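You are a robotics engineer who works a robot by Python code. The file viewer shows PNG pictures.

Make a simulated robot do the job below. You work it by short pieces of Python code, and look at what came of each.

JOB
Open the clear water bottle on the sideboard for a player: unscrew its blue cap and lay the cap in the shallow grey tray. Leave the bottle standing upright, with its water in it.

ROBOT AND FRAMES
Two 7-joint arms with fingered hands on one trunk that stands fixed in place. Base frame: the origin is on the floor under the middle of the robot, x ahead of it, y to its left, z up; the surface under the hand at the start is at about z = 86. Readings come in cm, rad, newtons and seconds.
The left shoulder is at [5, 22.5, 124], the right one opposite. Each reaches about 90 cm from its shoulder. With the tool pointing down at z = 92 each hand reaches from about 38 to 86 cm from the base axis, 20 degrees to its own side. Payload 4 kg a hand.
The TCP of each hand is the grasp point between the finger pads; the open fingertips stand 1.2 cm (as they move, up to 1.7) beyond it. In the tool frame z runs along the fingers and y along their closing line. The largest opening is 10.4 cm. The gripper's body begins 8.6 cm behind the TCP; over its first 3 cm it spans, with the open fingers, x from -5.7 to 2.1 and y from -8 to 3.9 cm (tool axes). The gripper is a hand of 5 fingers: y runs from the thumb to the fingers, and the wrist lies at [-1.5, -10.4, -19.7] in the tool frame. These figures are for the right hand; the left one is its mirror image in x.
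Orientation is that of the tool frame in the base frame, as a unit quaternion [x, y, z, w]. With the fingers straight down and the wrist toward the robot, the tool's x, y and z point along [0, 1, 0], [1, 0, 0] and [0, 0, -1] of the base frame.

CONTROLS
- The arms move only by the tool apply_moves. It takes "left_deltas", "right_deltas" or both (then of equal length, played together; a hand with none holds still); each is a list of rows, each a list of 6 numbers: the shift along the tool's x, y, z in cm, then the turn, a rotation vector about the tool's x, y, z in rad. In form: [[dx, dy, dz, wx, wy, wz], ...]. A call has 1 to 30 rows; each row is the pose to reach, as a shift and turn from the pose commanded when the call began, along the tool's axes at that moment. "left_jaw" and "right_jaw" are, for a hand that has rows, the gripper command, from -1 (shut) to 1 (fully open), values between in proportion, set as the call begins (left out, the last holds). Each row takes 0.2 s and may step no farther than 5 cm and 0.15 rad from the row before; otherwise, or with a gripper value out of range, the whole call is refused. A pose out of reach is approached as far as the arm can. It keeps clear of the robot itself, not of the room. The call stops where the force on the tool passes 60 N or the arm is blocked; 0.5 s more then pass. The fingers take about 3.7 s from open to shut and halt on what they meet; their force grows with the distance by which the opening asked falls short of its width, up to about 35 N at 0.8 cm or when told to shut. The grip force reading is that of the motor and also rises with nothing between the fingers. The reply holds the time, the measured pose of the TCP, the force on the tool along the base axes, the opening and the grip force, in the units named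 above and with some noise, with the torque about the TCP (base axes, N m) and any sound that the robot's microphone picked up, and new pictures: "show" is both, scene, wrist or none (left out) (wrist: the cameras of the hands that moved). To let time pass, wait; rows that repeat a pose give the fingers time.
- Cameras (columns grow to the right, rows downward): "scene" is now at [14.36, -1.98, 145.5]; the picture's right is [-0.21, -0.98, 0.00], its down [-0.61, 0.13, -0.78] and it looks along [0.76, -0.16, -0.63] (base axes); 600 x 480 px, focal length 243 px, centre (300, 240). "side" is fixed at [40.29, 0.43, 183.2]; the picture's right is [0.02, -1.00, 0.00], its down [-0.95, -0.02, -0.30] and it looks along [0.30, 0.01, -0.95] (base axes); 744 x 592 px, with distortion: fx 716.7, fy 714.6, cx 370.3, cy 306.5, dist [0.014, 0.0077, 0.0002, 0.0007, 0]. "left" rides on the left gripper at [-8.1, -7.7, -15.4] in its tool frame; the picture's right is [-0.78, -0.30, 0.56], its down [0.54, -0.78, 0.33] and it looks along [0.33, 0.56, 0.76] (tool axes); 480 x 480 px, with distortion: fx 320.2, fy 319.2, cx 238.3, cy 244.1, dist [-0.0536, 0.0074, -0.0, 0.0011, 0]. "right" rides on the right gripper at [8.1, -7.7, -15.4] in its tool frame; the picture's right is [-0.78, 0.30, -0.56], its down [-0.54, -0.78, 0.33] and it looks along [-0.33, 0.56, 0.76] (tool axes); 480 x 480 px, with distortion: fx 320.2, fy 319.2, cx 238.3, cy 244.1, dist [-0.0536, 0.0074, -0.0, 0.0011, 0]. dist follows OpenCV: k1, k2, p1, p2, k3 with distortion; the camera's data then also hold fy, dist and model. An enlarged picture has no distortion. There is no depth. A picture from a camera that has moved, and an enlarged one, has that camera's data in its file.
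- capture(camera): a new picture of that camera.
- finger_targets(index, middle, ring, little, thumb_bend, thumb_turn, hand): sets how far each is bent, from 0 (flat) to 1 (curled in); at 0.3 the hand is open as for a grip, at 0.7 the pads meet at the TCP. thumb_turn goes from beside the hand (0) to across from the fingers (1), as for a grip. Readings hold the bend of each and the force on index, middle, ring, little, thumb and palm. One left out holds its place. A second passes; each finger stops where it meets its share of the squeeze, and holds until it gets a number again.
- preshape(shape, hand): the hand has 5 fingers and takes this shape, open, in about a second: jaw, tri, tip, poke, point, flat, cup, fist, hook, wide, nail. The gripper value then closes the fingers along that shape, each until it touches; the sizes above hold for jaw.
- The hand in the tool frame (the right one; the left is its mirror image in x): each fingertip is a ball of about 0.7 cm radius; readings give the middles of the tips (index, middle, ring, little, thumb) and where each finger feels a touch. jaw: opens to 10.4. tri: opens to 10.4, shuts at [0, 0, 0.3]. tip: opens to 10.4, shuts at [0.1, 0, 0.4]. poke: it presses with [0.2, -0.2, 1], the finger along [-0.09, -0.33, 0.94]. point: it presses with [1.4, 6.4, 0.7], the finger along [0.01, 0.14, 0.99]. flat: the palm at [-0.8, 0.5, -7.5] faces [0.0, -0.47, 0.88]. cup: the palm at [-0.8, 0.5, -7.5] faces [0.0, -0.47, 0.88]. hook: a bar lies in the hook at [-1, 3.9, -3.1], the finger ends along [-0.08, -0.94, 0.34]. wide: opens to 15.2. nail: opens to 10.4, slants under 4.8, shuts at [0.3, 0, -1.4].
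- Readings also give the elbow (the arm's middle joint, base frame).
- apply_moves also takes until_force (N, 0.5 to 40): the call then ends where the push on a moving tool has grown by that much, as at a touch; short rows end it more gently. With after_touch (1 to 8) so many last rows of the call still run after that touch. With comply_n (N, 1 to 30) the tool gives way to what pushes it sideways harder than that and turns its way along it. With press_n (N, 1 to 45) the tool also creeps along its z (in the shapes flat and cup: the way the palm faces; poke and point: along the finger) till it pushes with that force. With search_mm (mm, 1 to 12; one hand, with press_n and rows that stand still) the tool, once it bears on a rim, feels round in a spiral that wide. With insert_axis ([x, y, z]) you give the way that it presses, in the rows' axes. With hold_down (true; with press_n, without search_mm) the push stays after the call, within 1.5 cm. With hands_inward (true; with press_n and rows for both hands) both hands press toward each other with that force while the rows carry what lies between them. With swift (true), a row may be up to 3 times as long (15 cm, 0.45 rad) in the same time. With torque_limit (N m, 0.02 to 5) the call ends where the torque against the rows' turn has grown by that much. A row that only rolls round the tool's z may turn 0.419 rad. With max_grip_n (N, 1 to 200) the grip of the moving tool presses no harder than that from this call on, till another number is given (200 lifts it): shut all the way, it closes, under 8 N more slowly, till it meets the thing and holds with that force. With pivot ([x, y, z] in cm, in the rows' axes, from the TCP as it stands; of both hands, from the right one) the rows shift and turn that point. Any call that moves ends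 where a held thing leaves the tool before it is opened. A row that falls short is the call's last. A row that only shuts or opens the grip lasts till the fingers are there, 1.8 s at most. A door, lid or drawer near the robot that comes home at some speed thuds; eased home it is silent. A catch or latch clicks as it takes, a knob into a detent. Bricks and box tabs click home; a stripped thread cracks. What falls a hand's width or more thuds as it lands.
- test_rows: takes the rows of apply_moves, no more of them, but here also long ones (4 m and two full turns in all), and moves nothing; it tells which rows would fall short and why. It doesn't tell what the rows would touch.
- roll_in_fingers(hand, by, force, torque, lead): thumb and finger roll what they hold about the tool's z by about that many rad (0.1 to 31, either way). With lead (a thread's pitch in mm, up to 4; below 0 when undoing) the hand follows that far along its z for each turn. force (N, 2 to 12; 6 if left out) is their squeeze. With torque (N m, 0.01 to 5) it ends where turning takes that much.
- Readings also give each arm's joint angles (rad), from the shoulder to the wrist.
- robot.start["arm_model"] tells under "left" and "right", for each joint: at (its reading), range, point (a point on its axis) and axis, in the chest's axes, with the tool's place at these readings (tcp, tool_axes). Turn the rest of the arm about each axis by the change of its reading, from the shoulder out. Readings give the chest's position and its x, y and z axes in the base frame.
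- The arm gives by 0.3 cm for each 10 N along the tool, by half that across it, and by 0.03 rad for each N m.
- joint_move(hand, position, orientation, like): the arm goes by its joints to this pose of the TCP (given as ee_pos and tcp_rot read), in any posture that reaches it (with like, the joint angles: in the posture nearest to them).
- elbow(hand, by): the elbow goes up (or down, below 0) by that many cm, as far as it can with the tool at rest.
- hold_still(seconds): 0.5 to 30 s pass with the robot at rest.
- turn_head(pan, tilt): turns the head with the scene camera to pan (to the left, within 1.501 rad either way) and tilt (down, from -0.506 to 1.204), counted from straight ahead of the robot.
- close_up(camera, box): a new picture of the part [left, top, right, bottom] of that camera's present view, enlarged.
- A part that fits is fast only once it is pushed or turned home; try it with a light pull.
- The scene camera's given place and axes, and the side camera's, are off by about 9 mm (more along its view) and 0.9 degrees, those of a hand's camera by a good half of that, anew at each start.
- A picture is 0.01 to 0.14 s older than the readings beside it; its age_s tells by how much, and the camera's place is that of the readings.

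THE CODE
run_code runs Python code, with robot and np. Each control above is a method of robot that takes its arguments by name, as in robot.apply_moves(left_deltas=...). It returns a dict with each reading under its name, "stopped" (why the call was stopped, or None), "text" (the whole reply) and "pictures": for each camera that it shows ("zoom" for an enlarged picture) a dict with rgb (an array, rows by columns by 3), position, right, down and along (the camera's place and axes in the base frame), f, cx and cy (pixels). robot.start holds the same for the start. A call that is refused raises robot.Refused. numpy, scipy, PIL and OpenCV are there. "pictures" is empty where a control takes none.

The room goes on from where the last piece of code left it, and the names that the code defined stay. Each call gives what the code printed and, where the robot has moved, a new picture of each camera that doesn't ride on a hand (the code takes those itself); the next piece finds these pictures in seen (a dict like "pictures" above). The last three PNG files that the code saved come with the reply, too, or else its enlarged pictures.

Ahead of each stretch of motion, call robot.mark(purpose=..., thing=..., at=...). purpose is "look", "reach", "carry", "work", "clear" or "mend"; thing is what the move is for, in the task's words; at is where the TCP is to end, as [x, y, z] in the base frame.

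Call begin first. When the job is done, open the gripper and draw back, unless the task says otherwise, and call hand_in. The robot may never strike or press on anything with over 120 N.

Request:
begin()

```text
The code runs in /workdir/runs/start0.
time: 0.0
left_ee_pos: [58.39, 24.06, 126.28]
left_tcp_rot: [0.707, 0.707, -0.001, 0.001]
left_contact_force: [-0.1, -0.2, 0.2]
left_torque: [0.03, -0.02, -0.02]
left_gripper_width: 10.35
left_grasp_force: 0.1
left_shape: jaw
left_bend: [0.3, 0.3, 0.3, 0.3, 0.3, 0.97]
left_finger forces: [0.0, 0.0, 0.0, 0.0, 0.1, 0.0]
left_fingertips: [[-0.64, 5.78, 0.33], [1.17, 5.86, 0.47], [2.76, 6.01, -0.05], [4.26, 5.7, -1.97], [-0.07, -5.86, 0.31]]
left_joint angles: [1.55, 0.744, -0.859, 1.679, 1.11, -1.817, 0.703]
left_elbow: [32.08, 45.07, 124.61]
right_ee_pos: [61.57, -21.91, 128.02]
right_tcp_rot: [0.707, 0.707, 0.0, 0.0]
right_contact_force: [-0.1, -0.1, 0.3]
right_torque: [-0.01, -0.03, 0.01]
right_gripper_width: 10.41
right_grasp_force: 0.0
right_shape: jaw
right_bend: [0.3, 0.3, 0.3, 0.3, 0.3, 0.97]
right_finger forces: [0.0, 0.0, 0.0, 0.0, 0.0, 0.1]
right_fingertips: [[0.63, 5.75, 0.29], [-1.07, 5.92, 0.39], [-2.83, 5.89, -0.01], [-4.3, 5.74, -1.88], [-0.08, -5.89, 0.23]]
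right_joint angles: [1.937, 0.747, -1.407, 1.525, -1.773, 1.534, -2.374]
right_elbow: [30.01, -44.61, 133.96]
chest position: [0.09, -0.02, 123.95]
chest axes: [[1.0, 0.0, 0.0], [0.0, 1.0, 0.0], [0.0, 0.0, 1.0]]
head pan, tilt: [-0.209, 0.677]
at 0 s; pictures: scene, side
```

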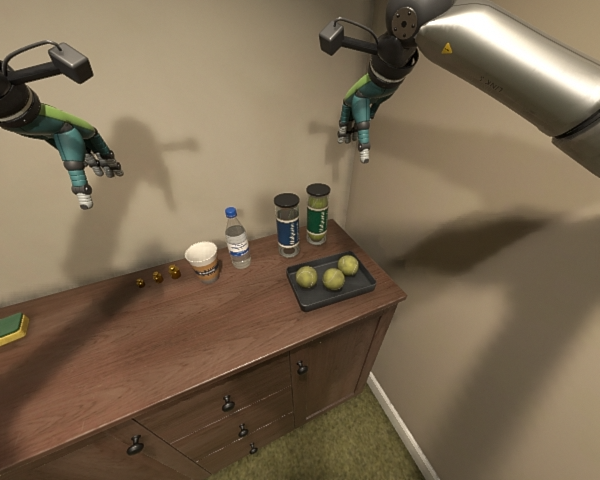

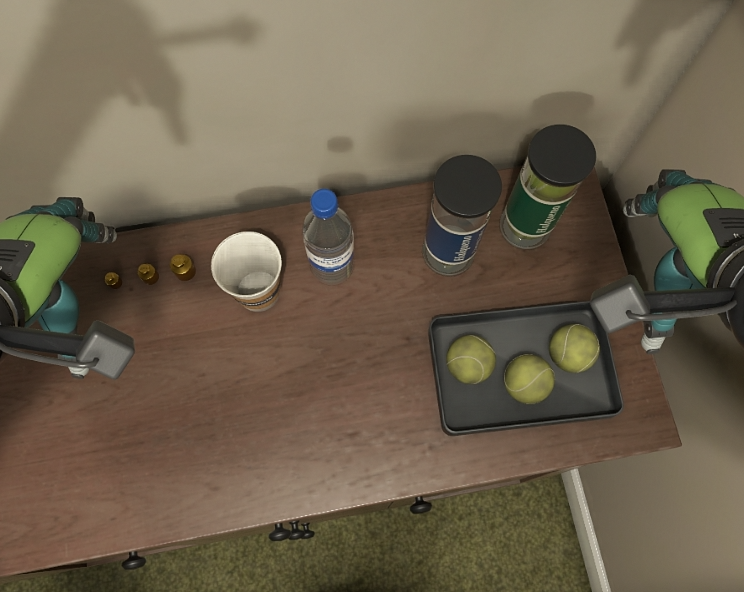

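```python
import numpy as np, json
from PIL import Image
print({k:(v if k not in('pictures','text') else None) for k,v in robot.start.items()})
for c,p in robot.start['pictures'].items():
    print(c,{k:v for k,v in p.items() if k!='rgb'})
z1=robot.close_up(camera='side',box=[250,170,410,310])
z2=robot.close_up(camera='scene',box=[190,195,290,285])
z3=robot.close_up(camera='side',box=[410,270,650,460])
for n,z in zip('123',(z1,z2,z3)):
    p=z['pictures']['zoom'];print({k:v for k,v in p.items() if k!='rgb'},p['rgb'].shape)
    Image.fromarray(p['rgb']).save(f'z{n}.png')
```

```text
{'stopped': None, 'text': None, 'time': 0.0, 'left_ee_pos': [58.39, 24.06, 126.28], 'left_tcp_rot': [0.707, 0.707, -0.001, 0.001], 'left_contact_force': [-0.1, -0.2, 0.2], 'left_torque': [0.03, -0.02, -0.02], 'left_gripper_width': 10.35, 'left_grasp_force': 0.1, 'left_shape': 'jaw', 'left_bend': [0.3, 0.3, 0.3, 0.3, 0.3, 0.97], 'left_finger forces': [0.0, 0.0, 0.0, 0.0, 0.1, 0.0], 'left_fingertips': [[-0.64, 5.78, 0.33], [1.17, 5.86, 0.47], [2.76, 6.01, -0.05], [4.26, 5.7, -1.97], [-0.07, -5.86, 0.31]], 'left_joint angles': [1.55, 0.744, -0.859, 1.679, 1.11, -1.817, 0.703], 'left_elbow': [32.08, 45.07, 124.61], 'right_ee_pos': [61.57, -21.91, 128.02], 'right_tcp_rot': [0.707, 0.707, 0.0, 0.0], 'right_contact_force': [-0.1, -0.1, 0.3], 'right_torque': [-0.01, -0.03, 0.01], 'right_gripper_width': 10.41, 'right_grasp_force': 0.0, 'right_shape': 'jaw', 'right_bend': [0.3, 0.3, 0.3, 0.3, 0.3, 0.97], 'right_finger forces': [0.0, 0.0, 0.0, 0.0, 0.0, 0.1], 'right_fingertips': [[0.63, 5.75, 0.29], [-1.07, 5.92, 0.39], [-2.83, 5.89, -0.01], [-4.3, 5.74, -1.88], [-0.08, -5.89, 0.23]], 'right_joint angles': [1.937, 0.747, -1.407, 1.525, -1.773, 1.534, -2.374], 'right_elbow': [30.01, -44.61, 133.96], 'chest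 position': [0.09, -0.02, 123.95], 'chest axes': [[1.0, 0.0, 0.0], [0.0, 1.0, 0.0], [0.0, 0.0, 1.0]], 'head pan, tilt': [-0.209, 0.677], 'pictures': None, 'arm_model': {'left': {'at': [1.55003, 0.74368, -0.85923, 1.67883, 1.11055, -1.81724, 0.70284], 'range': [[-1.15192, 2.96706], [-0.40143, 2.56563], [-2.56563, 2.56563], [0.03491, 2.51327], [-2.86234, 2.86234], [-2.00713, 2.00713], [-3.00197, 3.00197]], 'point': [[5.0, 15.5, 0.0], [5.0, 22.5, 0.0], [12.73, 29.61, -0.16], [31.81, 45.08, 0.75], [38.07, 39.68, 7.62], [48.03, 25.61, 21.98], [51.34, 25.61, 17.59]], 'axis': [[0.0, -1.0, 0.0], [0.0208, 0.0, 0.9998], [-0.7358, -0.677, 0.0153], [0.4263, -0.4807, -0.7663], [-0.4437, 0.6271, -0.6402], [-0.5168, -0.7627, -0.3889], [-0.6017, 0.0005, 0.7987]], 'slides': [False, False, False, False, False, False, False], 'tcp': [58.47, 24.1, 2.26], 'tool_axes': [[0.0007, 1.0, -0.0001], [1.0, -0.0007, -0.0001], [-0.0001, -0.0001, -1.0]]}, 'right': {'at': [1.93801, 0.74613, -1.40726, 1.52507, -1.77256, 1.53414, -2.37452], 'range': [[-1.15192, 2.96706], [-0.40143, 2.56563], [-2.56563, 2.56563], [0.03491, 2.51327], [-2.86234, 2.86234], [-2.00713, 2.00713], [-3.00197, 3.00197]], 'point': [[5.0, -15.5, 0.0], [5.0, -22.5, 0.0], [12.2, -29.63, 2.77], [30.12, -44.81, 10.01], [37.75, -38.92, 14.77], [51.15, -23.37, 23.84], [54.46, -23.37, 19.44]], 'axis': [[0.0, -1.0, 0.0], [0.359, 0.0, -0.9333], [0.6853, -0.6789, 0.2636], [-0.4574, -0.1196, 0.8812], [0.5974, 0.6927, 0.4041], [-0.5537, 0.7207, -0.4171], [0.6017, 0.0, -0.7987]], 'slides': [False, False, False, False, False, False, False], 'tcp': [61.59, -21.87, 4.11], 'tool_axes': [[0.0009, 1.0, 0.0007], [1.0, -0.0009, -0.0002], [-0.0002, 0.0007, -1.0]]}}}
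scene {'position': array([ 14.36,  -1.98, 145.5 ]), 'right': array([-0.2073, -0.9783,  0.    ]), 'down': array([-0.6134,  0.13  , -0.779 ]), 'along': array([ 0.7621, -0.1615, -0.627 ]), 'f': 243.3, 'cx': 300.0, 'cy': 240.0, 'age_s': 0.122}
right {'position': array([ 53.92, -13.88, 143.42]), 'right': array([ 0.2945, -0.7774,  0.5559]), 'down': array([-0.7795, -0.532 , -0.3308]), 'along': array([ 0.5528, -0.3359, -0.7626]), 'f': 320.2, 'cx': 238.3, 'cy': 244.1, 'fy': 319.2, 'dist': array([-0.0536,  0.0074, -0.    ,  0.0011,  0.    ]), 'model': 'radial', 'age_s': 0.114}
left {'position': array([ 50.64,  16.11, 141.7 ]), 'right': array([-0.2972, -0.7759, -0.5564]), 'down': array([-0.7776,  0.5349, -0.3307]), 'along': array([ 0.5542,  0.3343, -0.7622]), 'f': 320.2, 'cx': 238.3, 'cy': 244.1, 'fy': 319.2, 'dist': array([-0.0536,  0.0074, -0.    ,  0.0011,  0.    ]), 'model': 'radial', 'age_s': 0.099}
side {'position': array([ 40.29,   0.43, 183.2 ]), 'right': array([ 0.0235, -0.9997,  0.    ]), 'down': array([-0.9536, -0.0224, -0.3001]), 'along': array([ 0.3   ,  0.0071, -0.9539]), 'f': 716.7, 'cx': 370.3, 'cy': 306.5, 'fy': 714.6, 'dist': array([0.014 , 0.0077, 0.0002, 0.0007, 0.    ]), 'model': 'radial', 'age_s': 0.113}
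{'position': array([ 40.29,   0.43, 183.2 ]), 'right': array([ 0.0235, -0.9997,  0.    ]), 'down': array([-0.9536, -0.0224, -0.3001]), 'along': array([ 0.3   ,  0.0071, -0.9539]), 'f': 3012.7, 'cx': 541.4, 'cy': 575.2, 'age_s': 0.113} (590, 744, 3)
{'position': array([ 14.36,  -1.98, 145.5 ]), 'right': array([-0.2073, -0.9783,  0.    ]), 'down': array([-0.6134,  0.13  , -0.779 ]), 'along': array([ 0.7621, -0.1615, -0.627 ]), 'f': 1297.6, 'cx': 620.0, 'cy': 240.0, 'age_s': 0.122} (480, 600, 3)
{'position': array([ 40.29,   0.43, 183.2 ]), 'right': array([ 0.0235, -0.9997,  0.    ]), 'down': array([-0.9536, -0.0224, -0.3001]), 'along': array([ 0.3   ,  0.0071, -0.9539]), 'f': 2220.9, 'cx': -121.5, 'cy': 113.3, 'age_s': 0.113} (590, 744, 3)
at 0 s; pictures: z1.png, z2.png, z3.png
```

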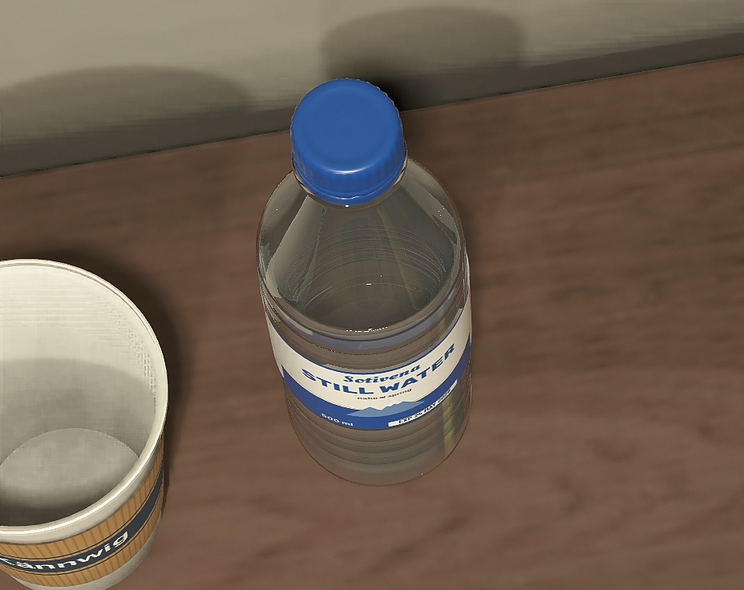

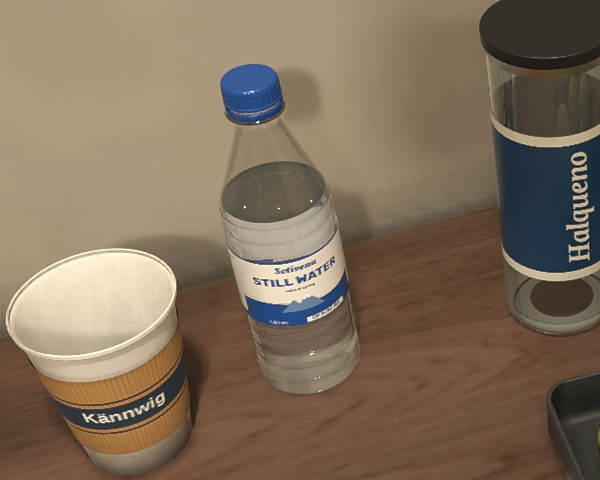

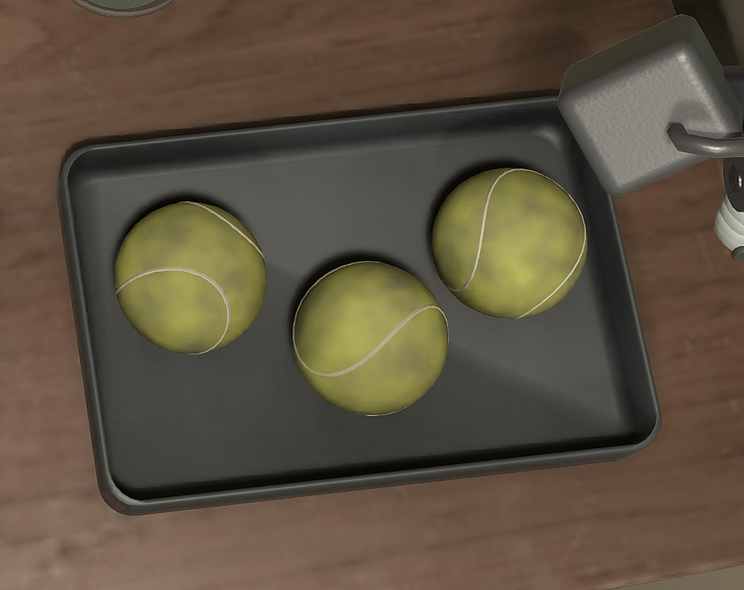

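```python
Z={'side_b':z1['pictures']['zoom'],'scene_b':z2['pictures']['zoom'],'side_t':z3['pictures']['zoom']}
L0=robot.capture(camera='left')['pictures']['left']
R0=robot.capture(camera='right')['pictures']['right']
Image.fromarray(L0['rgb']).resize((960,960),Image.LANCZOS).save('l.png')
Image.fromarray(R0['rgb']).resize((960,960),Image.LANCZOS).save('r.png')
S0=robot.start['pictures']['scene'];D0=robot.start['pictures']['side']
Image.fromarray(S0['rgb']).resize((1200,960),Image.LANCZOS).save('s.png')
```

```text
at 0 s; pictures: l.png, r.png, s.png
```

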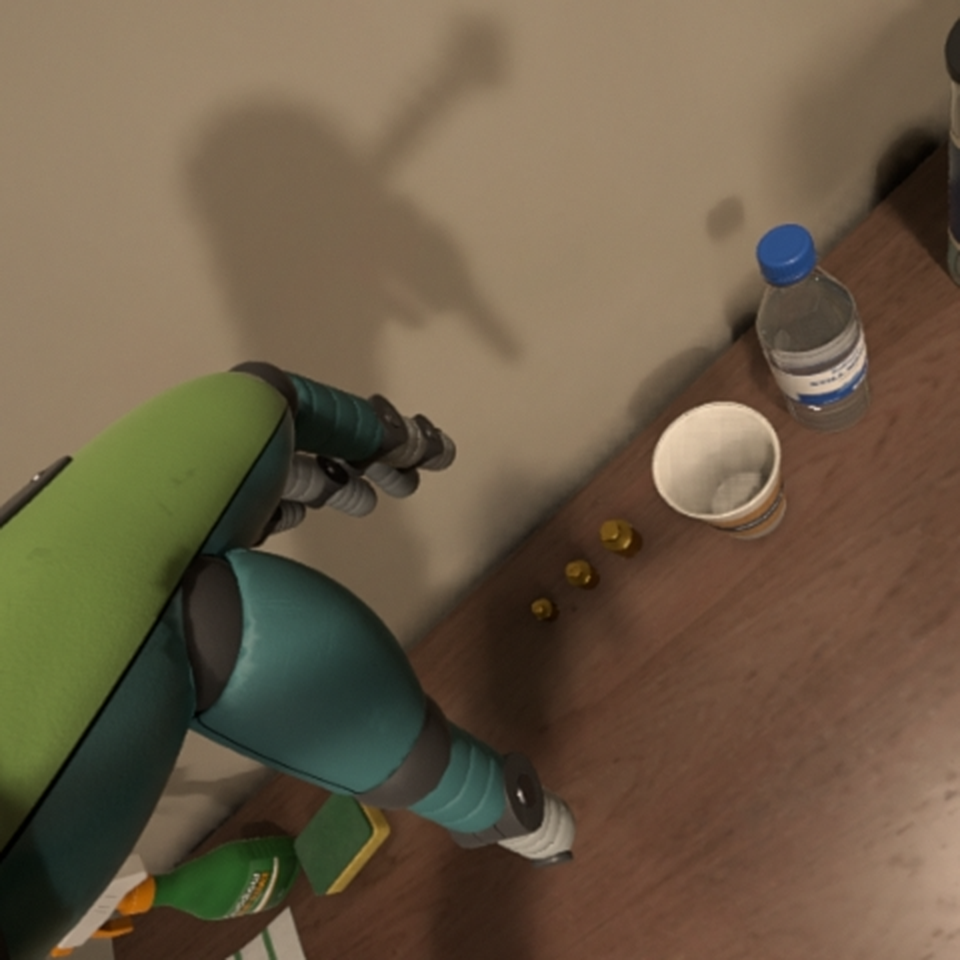

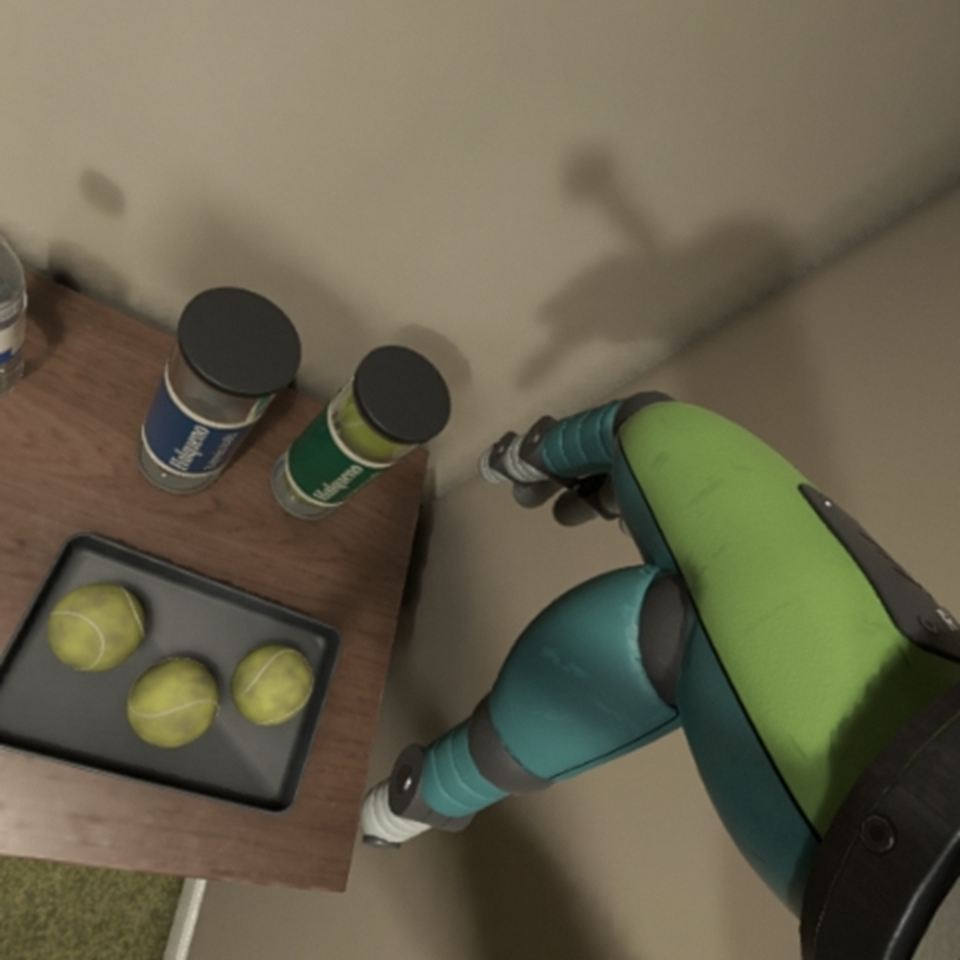

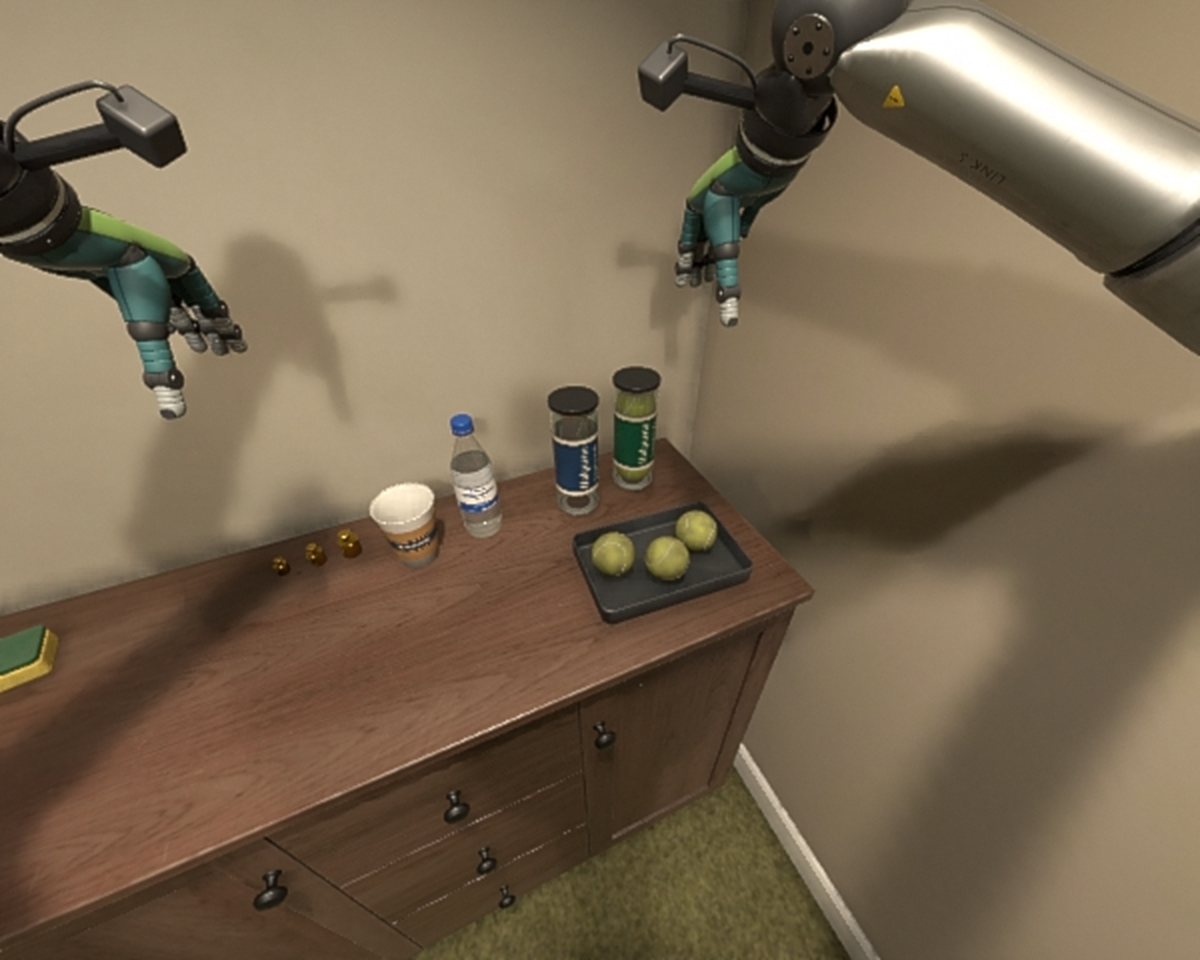

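```python
import cv2
from scipy.spatial.transform import Rotation as Rot, Slerp
from scipy.optimize import least_squares
def norm_pt(p,uv):
    fy=p.get('fy',p['f'])
    if 'dist' in p:
        K=np.array([[p['f'],0,p['cx']],[0,fy,p['cy']],[0,0,1]])
        return cv2.undistortPoints(np.array([[uv]],float),K,np.array(p['dist'],float))[0,0]
    return np.array([(uv[0]-p['cx'])/p['f'],(uv[1]-p['cy'])/fy])
def ray(p,uv):
    x,y=norm_pt(p,uv)
    d=x*np.array(p['right'])+y*np.array(p['down'])+np.array(p['along'])
    return np.array(p['position'],float),d/np.linalg.norm(d)
def proj(p,X):
    X=np.atleast_2d(X)-np.array(p['position'])
    c=np.stack([X@p['right'],X@p['down'],X@p['along']],1)
    fy=p.get('fy',p['f'])
    K=np.array([[p['f'],0,p['cx']],[0,fy,p['cy']],[0,0,1]])
    d=np.array(p.get('dist',np.zeros(5)),float)
    return cv2.projectPoints(c.astype(float),np.zeros(3),np.zeros(3),K,d)[0][:,0]
def tri(obs):
    A=np.zeros((3,3));b=np.zeros(3);rs=[ray(p,uv) for p,uv in obs]
    for o,d in rs:
        M=np.eye(3)-np.outer(d,d);A+=M;b+=M@o
    X=np.linalg.solve(A,b)
    return X,[round(float(np.linalg.norm(np.cross(X-o,d))),2) for o,d in rs]
def onz(p,uv,z):
    o,d=ray(p,uv);return o+d*(z-o[2])/d[2]
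np.set_printoptions(precision=2,suppress=True)
print('cap top',tri([(Z['side_b'],(346,126)),(Z['scene_b'],(249,79)),(L0,(392.3,123))]))
print('cup rim',tri([(D0,(246.5,263.5)),(Z['scene_b'],(92,305)),(L0,(358.3,230.5))]))
print('blue tube top',tri([(D0,(467.5,185)),(S0,(287,199.5)),(R0,(119.5,170))]))
print('green tube top',tri([(D0,(561.5,154)),(S0,(318.5,189)),(R0,(201.5,197))]))
print('ball1',tri([(Z['side_t'],(190,277)),(S0,(306.5,277)),(R0,(48.5,313.5))]))
print('ball2',tri([(Z['side_t'],(370,338)),(S0,(333.7,279)),(R0,(86.7,351))]))
print('ball3',tri([(Z['side_t'],(509,243)),(S0,(348,265.3)),(R0,(136.3,342.3))]))
print('corner',tri([(D0,(681,445)),(S0,(407,296.5)),(R0,(172.5,445))]))
print('w1',tri([(D0,(180,263)),(S0,(173.5,268.5)),(L0,(307,266))]))
zl=robot.close_up(camera='left',box=[310,100,480,280])['pictures']['zoom']
Image.fromarray(zl['rgb']).resize((960,960),Image.LANCZOS).save('l.png')
```

```text
cap top (array([ 77.  ,   6.18, 108.11]), [0.55, 1.07, 0.56])
cup rim (array([72.78, 16.5 , 97.51]), [0.53, 1.03, 0.51])
blue tube top (array([ 78.24, -10.69, 109.08]), [0.93, 0.84, 0.25])
green tube top (array([ 82.06, -21.39, 109.48]), [0.87, 0.95, 0.38])
ball1 (array([ 62.47, -13.17,  91.43]), [0.95, 0.98, 0.35])
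ball2 (array([ 60.  , -20.61,  91.54]), [0.89, 1.16, 0.55])
ball3 (array([ 64.05, -26.51,  92.07]), [0.84, 1.15, 0.54])
corner (array([ 52.63, -41.09,  87.01]), [0.77, 1.34, 0.89])
w1 (array([75.55, 27.11, 90.21]), [0.6, 1.2, 0.62])
at 0 s; pictures: l.png
```

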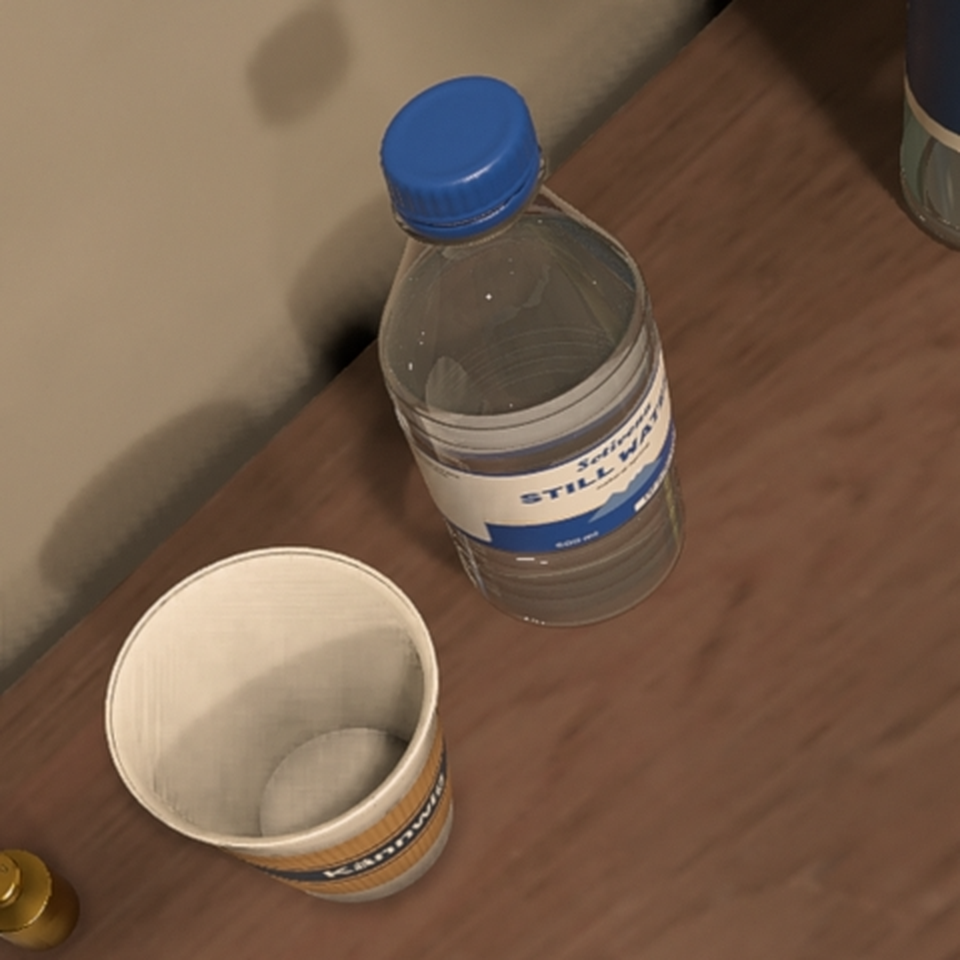

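```python
from PIL import ImageDraw
def pose(r,h):
    return np.array(r[h+'_ee_pos'],float),Rot.from_quat(r[h+'_tcp_rot'])
def tips(r,h):
    p,R=pose(r,h);return p+R.apply(np.array(r[h+'_fingertips']))
st=robot.start
def zoom(cam,box): return robot.close_up(camera=cam,box=[int(b) for b in box])['pictures']['zoom']
def mark_img(p,pts,rad=None,col='red'):
    im=Image.fromarray(p['rgb']);d=ImageDraw.Draw(im)
    for X in pts:
        u,v=proj(p,X)[0]
        r=3 if rad is None else rad*p['f']/((X-p['position'])@p['along'])
        d.ellipse([u-r,v-r,u+r,v+r],outline=col)
    return im
def sheet(ims,name,cols=2):
    w=max(i.width for i in ims);h=max(i.height for i in ims)
    S=Image.new('RGB',(w*cols,h*((len(ims)+cols-1)//cols)))
    for k,i in enumerate(ims):S.paste(i,((k%cols)*w,(k//cols)*h))
    S.save(name)
TZ={}
for cam,P in(('side',D0),('scene',S0)):
    ims=[]
    for h in('left','right'):
        T=tips(st,h)
        for k in(4,0):
            u,v=proj(P,T[k])[0]
            z=zoom(cam,[max(u-50,0),max(v-40,0),u+50,v+40]);TZ[cam,h,k]=z
            ims.append(mark_img(z,T,0.7));print(cam,h,k,T[k],proj(z,T[k]),z['f'])
    sheet(ims,cam+'_tips.png')
```

```text
side left 4 [ 52.53  23.99 125.97] [[374.83 298.56]] 5277.8
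side left 0 [ 64.17  23.42 125.95] [[375.53 302.12]] 5277.8
side right 4 [ 55.68 -21.99 127.79] [[372.85 296.39]] 5283.3
side right 0 [ 67.32 -21.28 127.73] [[373.47 300.77]] 5277.8
scene left 4 [ 52.53  23.99 125.97] [[304.43 242.4 ]] 1459.8
scene left 0 [ 64.17  23.42 125.95] [[302.56 243.39]] 1459.8
scene right 4 [ 55.68 -21.99 127.79] [[302.73 245.22]] 1459.8
scene right 0 [ 67.32 -21.28 127.73] [[301.21 244.68]] 1459.8
at 0 s; pictures: side_tips.png, scene_tips.png
```

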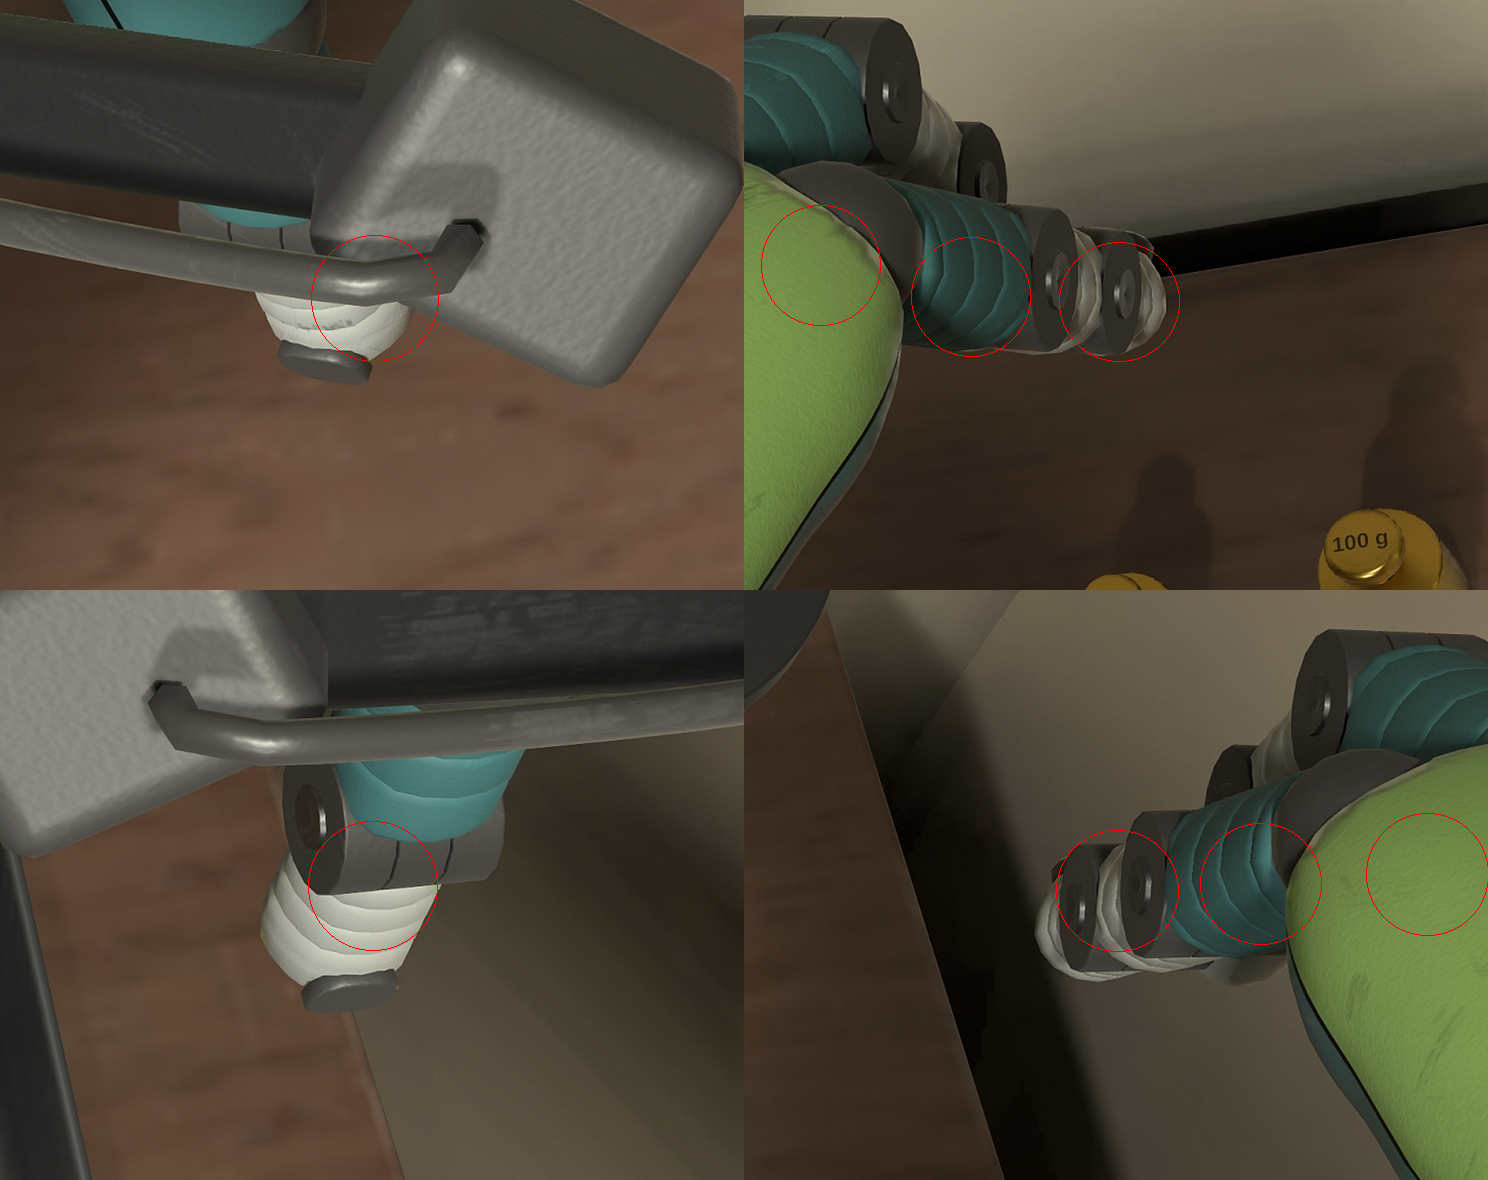

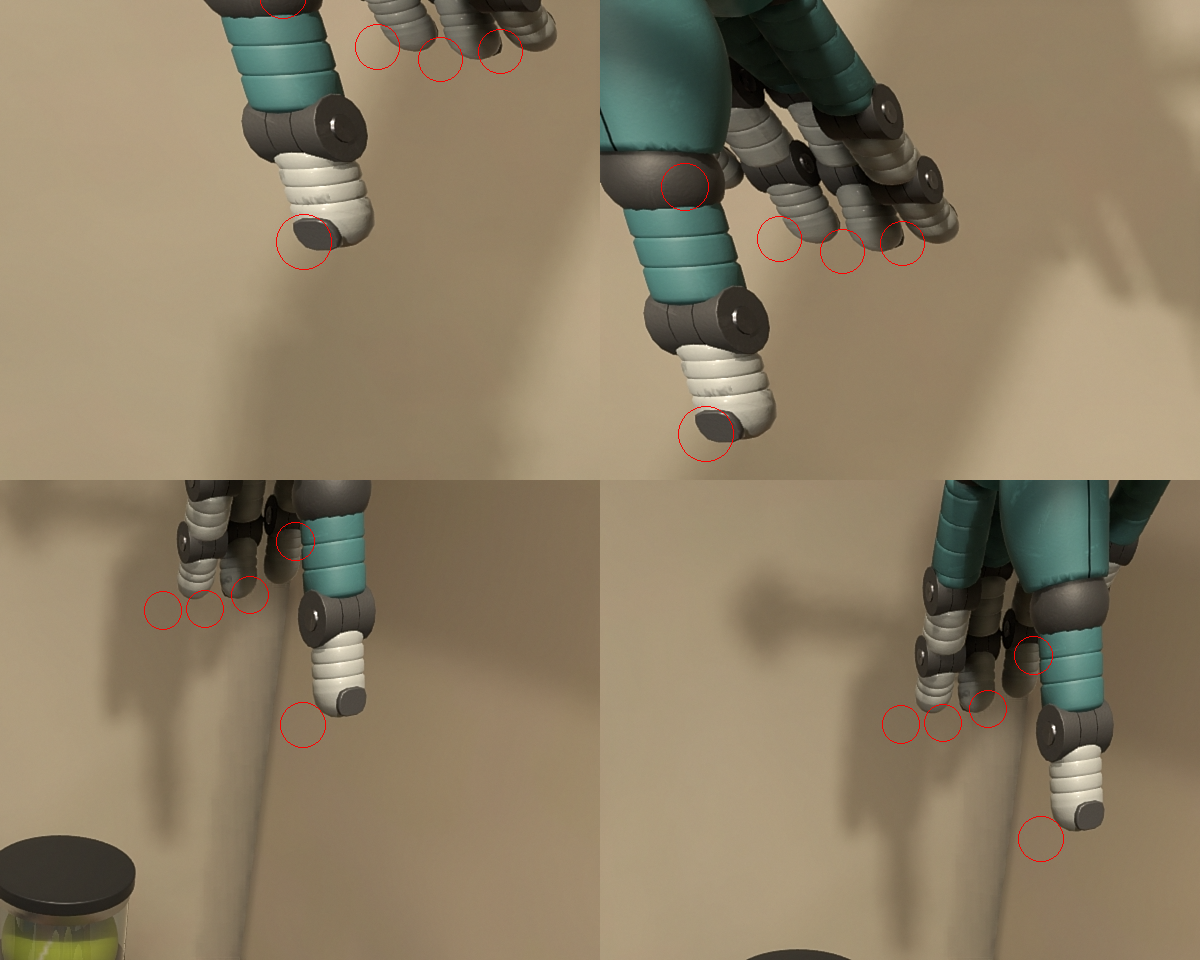

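```python
ims=[]
for h,P in(('left',L0),('right',R0)):
    T=tips(st,h)
    for k in(4,0):
        u,v=proj(P,T[k])[0]
        z=zoom(h,[u-45,v-45,u+45,v+45]);TZ[h,h,k]=z
        ims.append(mark_img(z,T,0.7));print(h,k,proj(z,T[k]))
sheet(ims,'hand_tips.png')
WZ={'side':zoom('side',[90,220,215,320]),'scene':zoom('scene',[110,235,210,315]),'left':zoom('left',[245,240,335,330])}
sheet([Image.fromarray(z['rgb']) for z in WZ.values()],'weights.png')
CZ={'side':zoom('side',[262,160,386,259]),'scene':zoom('scene',[190,190,290,270]),'left':zoom('left',[355,90,435,170])}
sheet([Image.fromarray(z['rgb']) for z in CZ.values()],'caps.png')
```

```text
left 4 [[239.27 239.79]]
left 0 [[244.57 244.3 ]]
right 4 [[246.33 238.19]]
right 0 [[242.8  244.88]]
at 0 s; pictures: hand_tips.png, weights.png, caps.png
```

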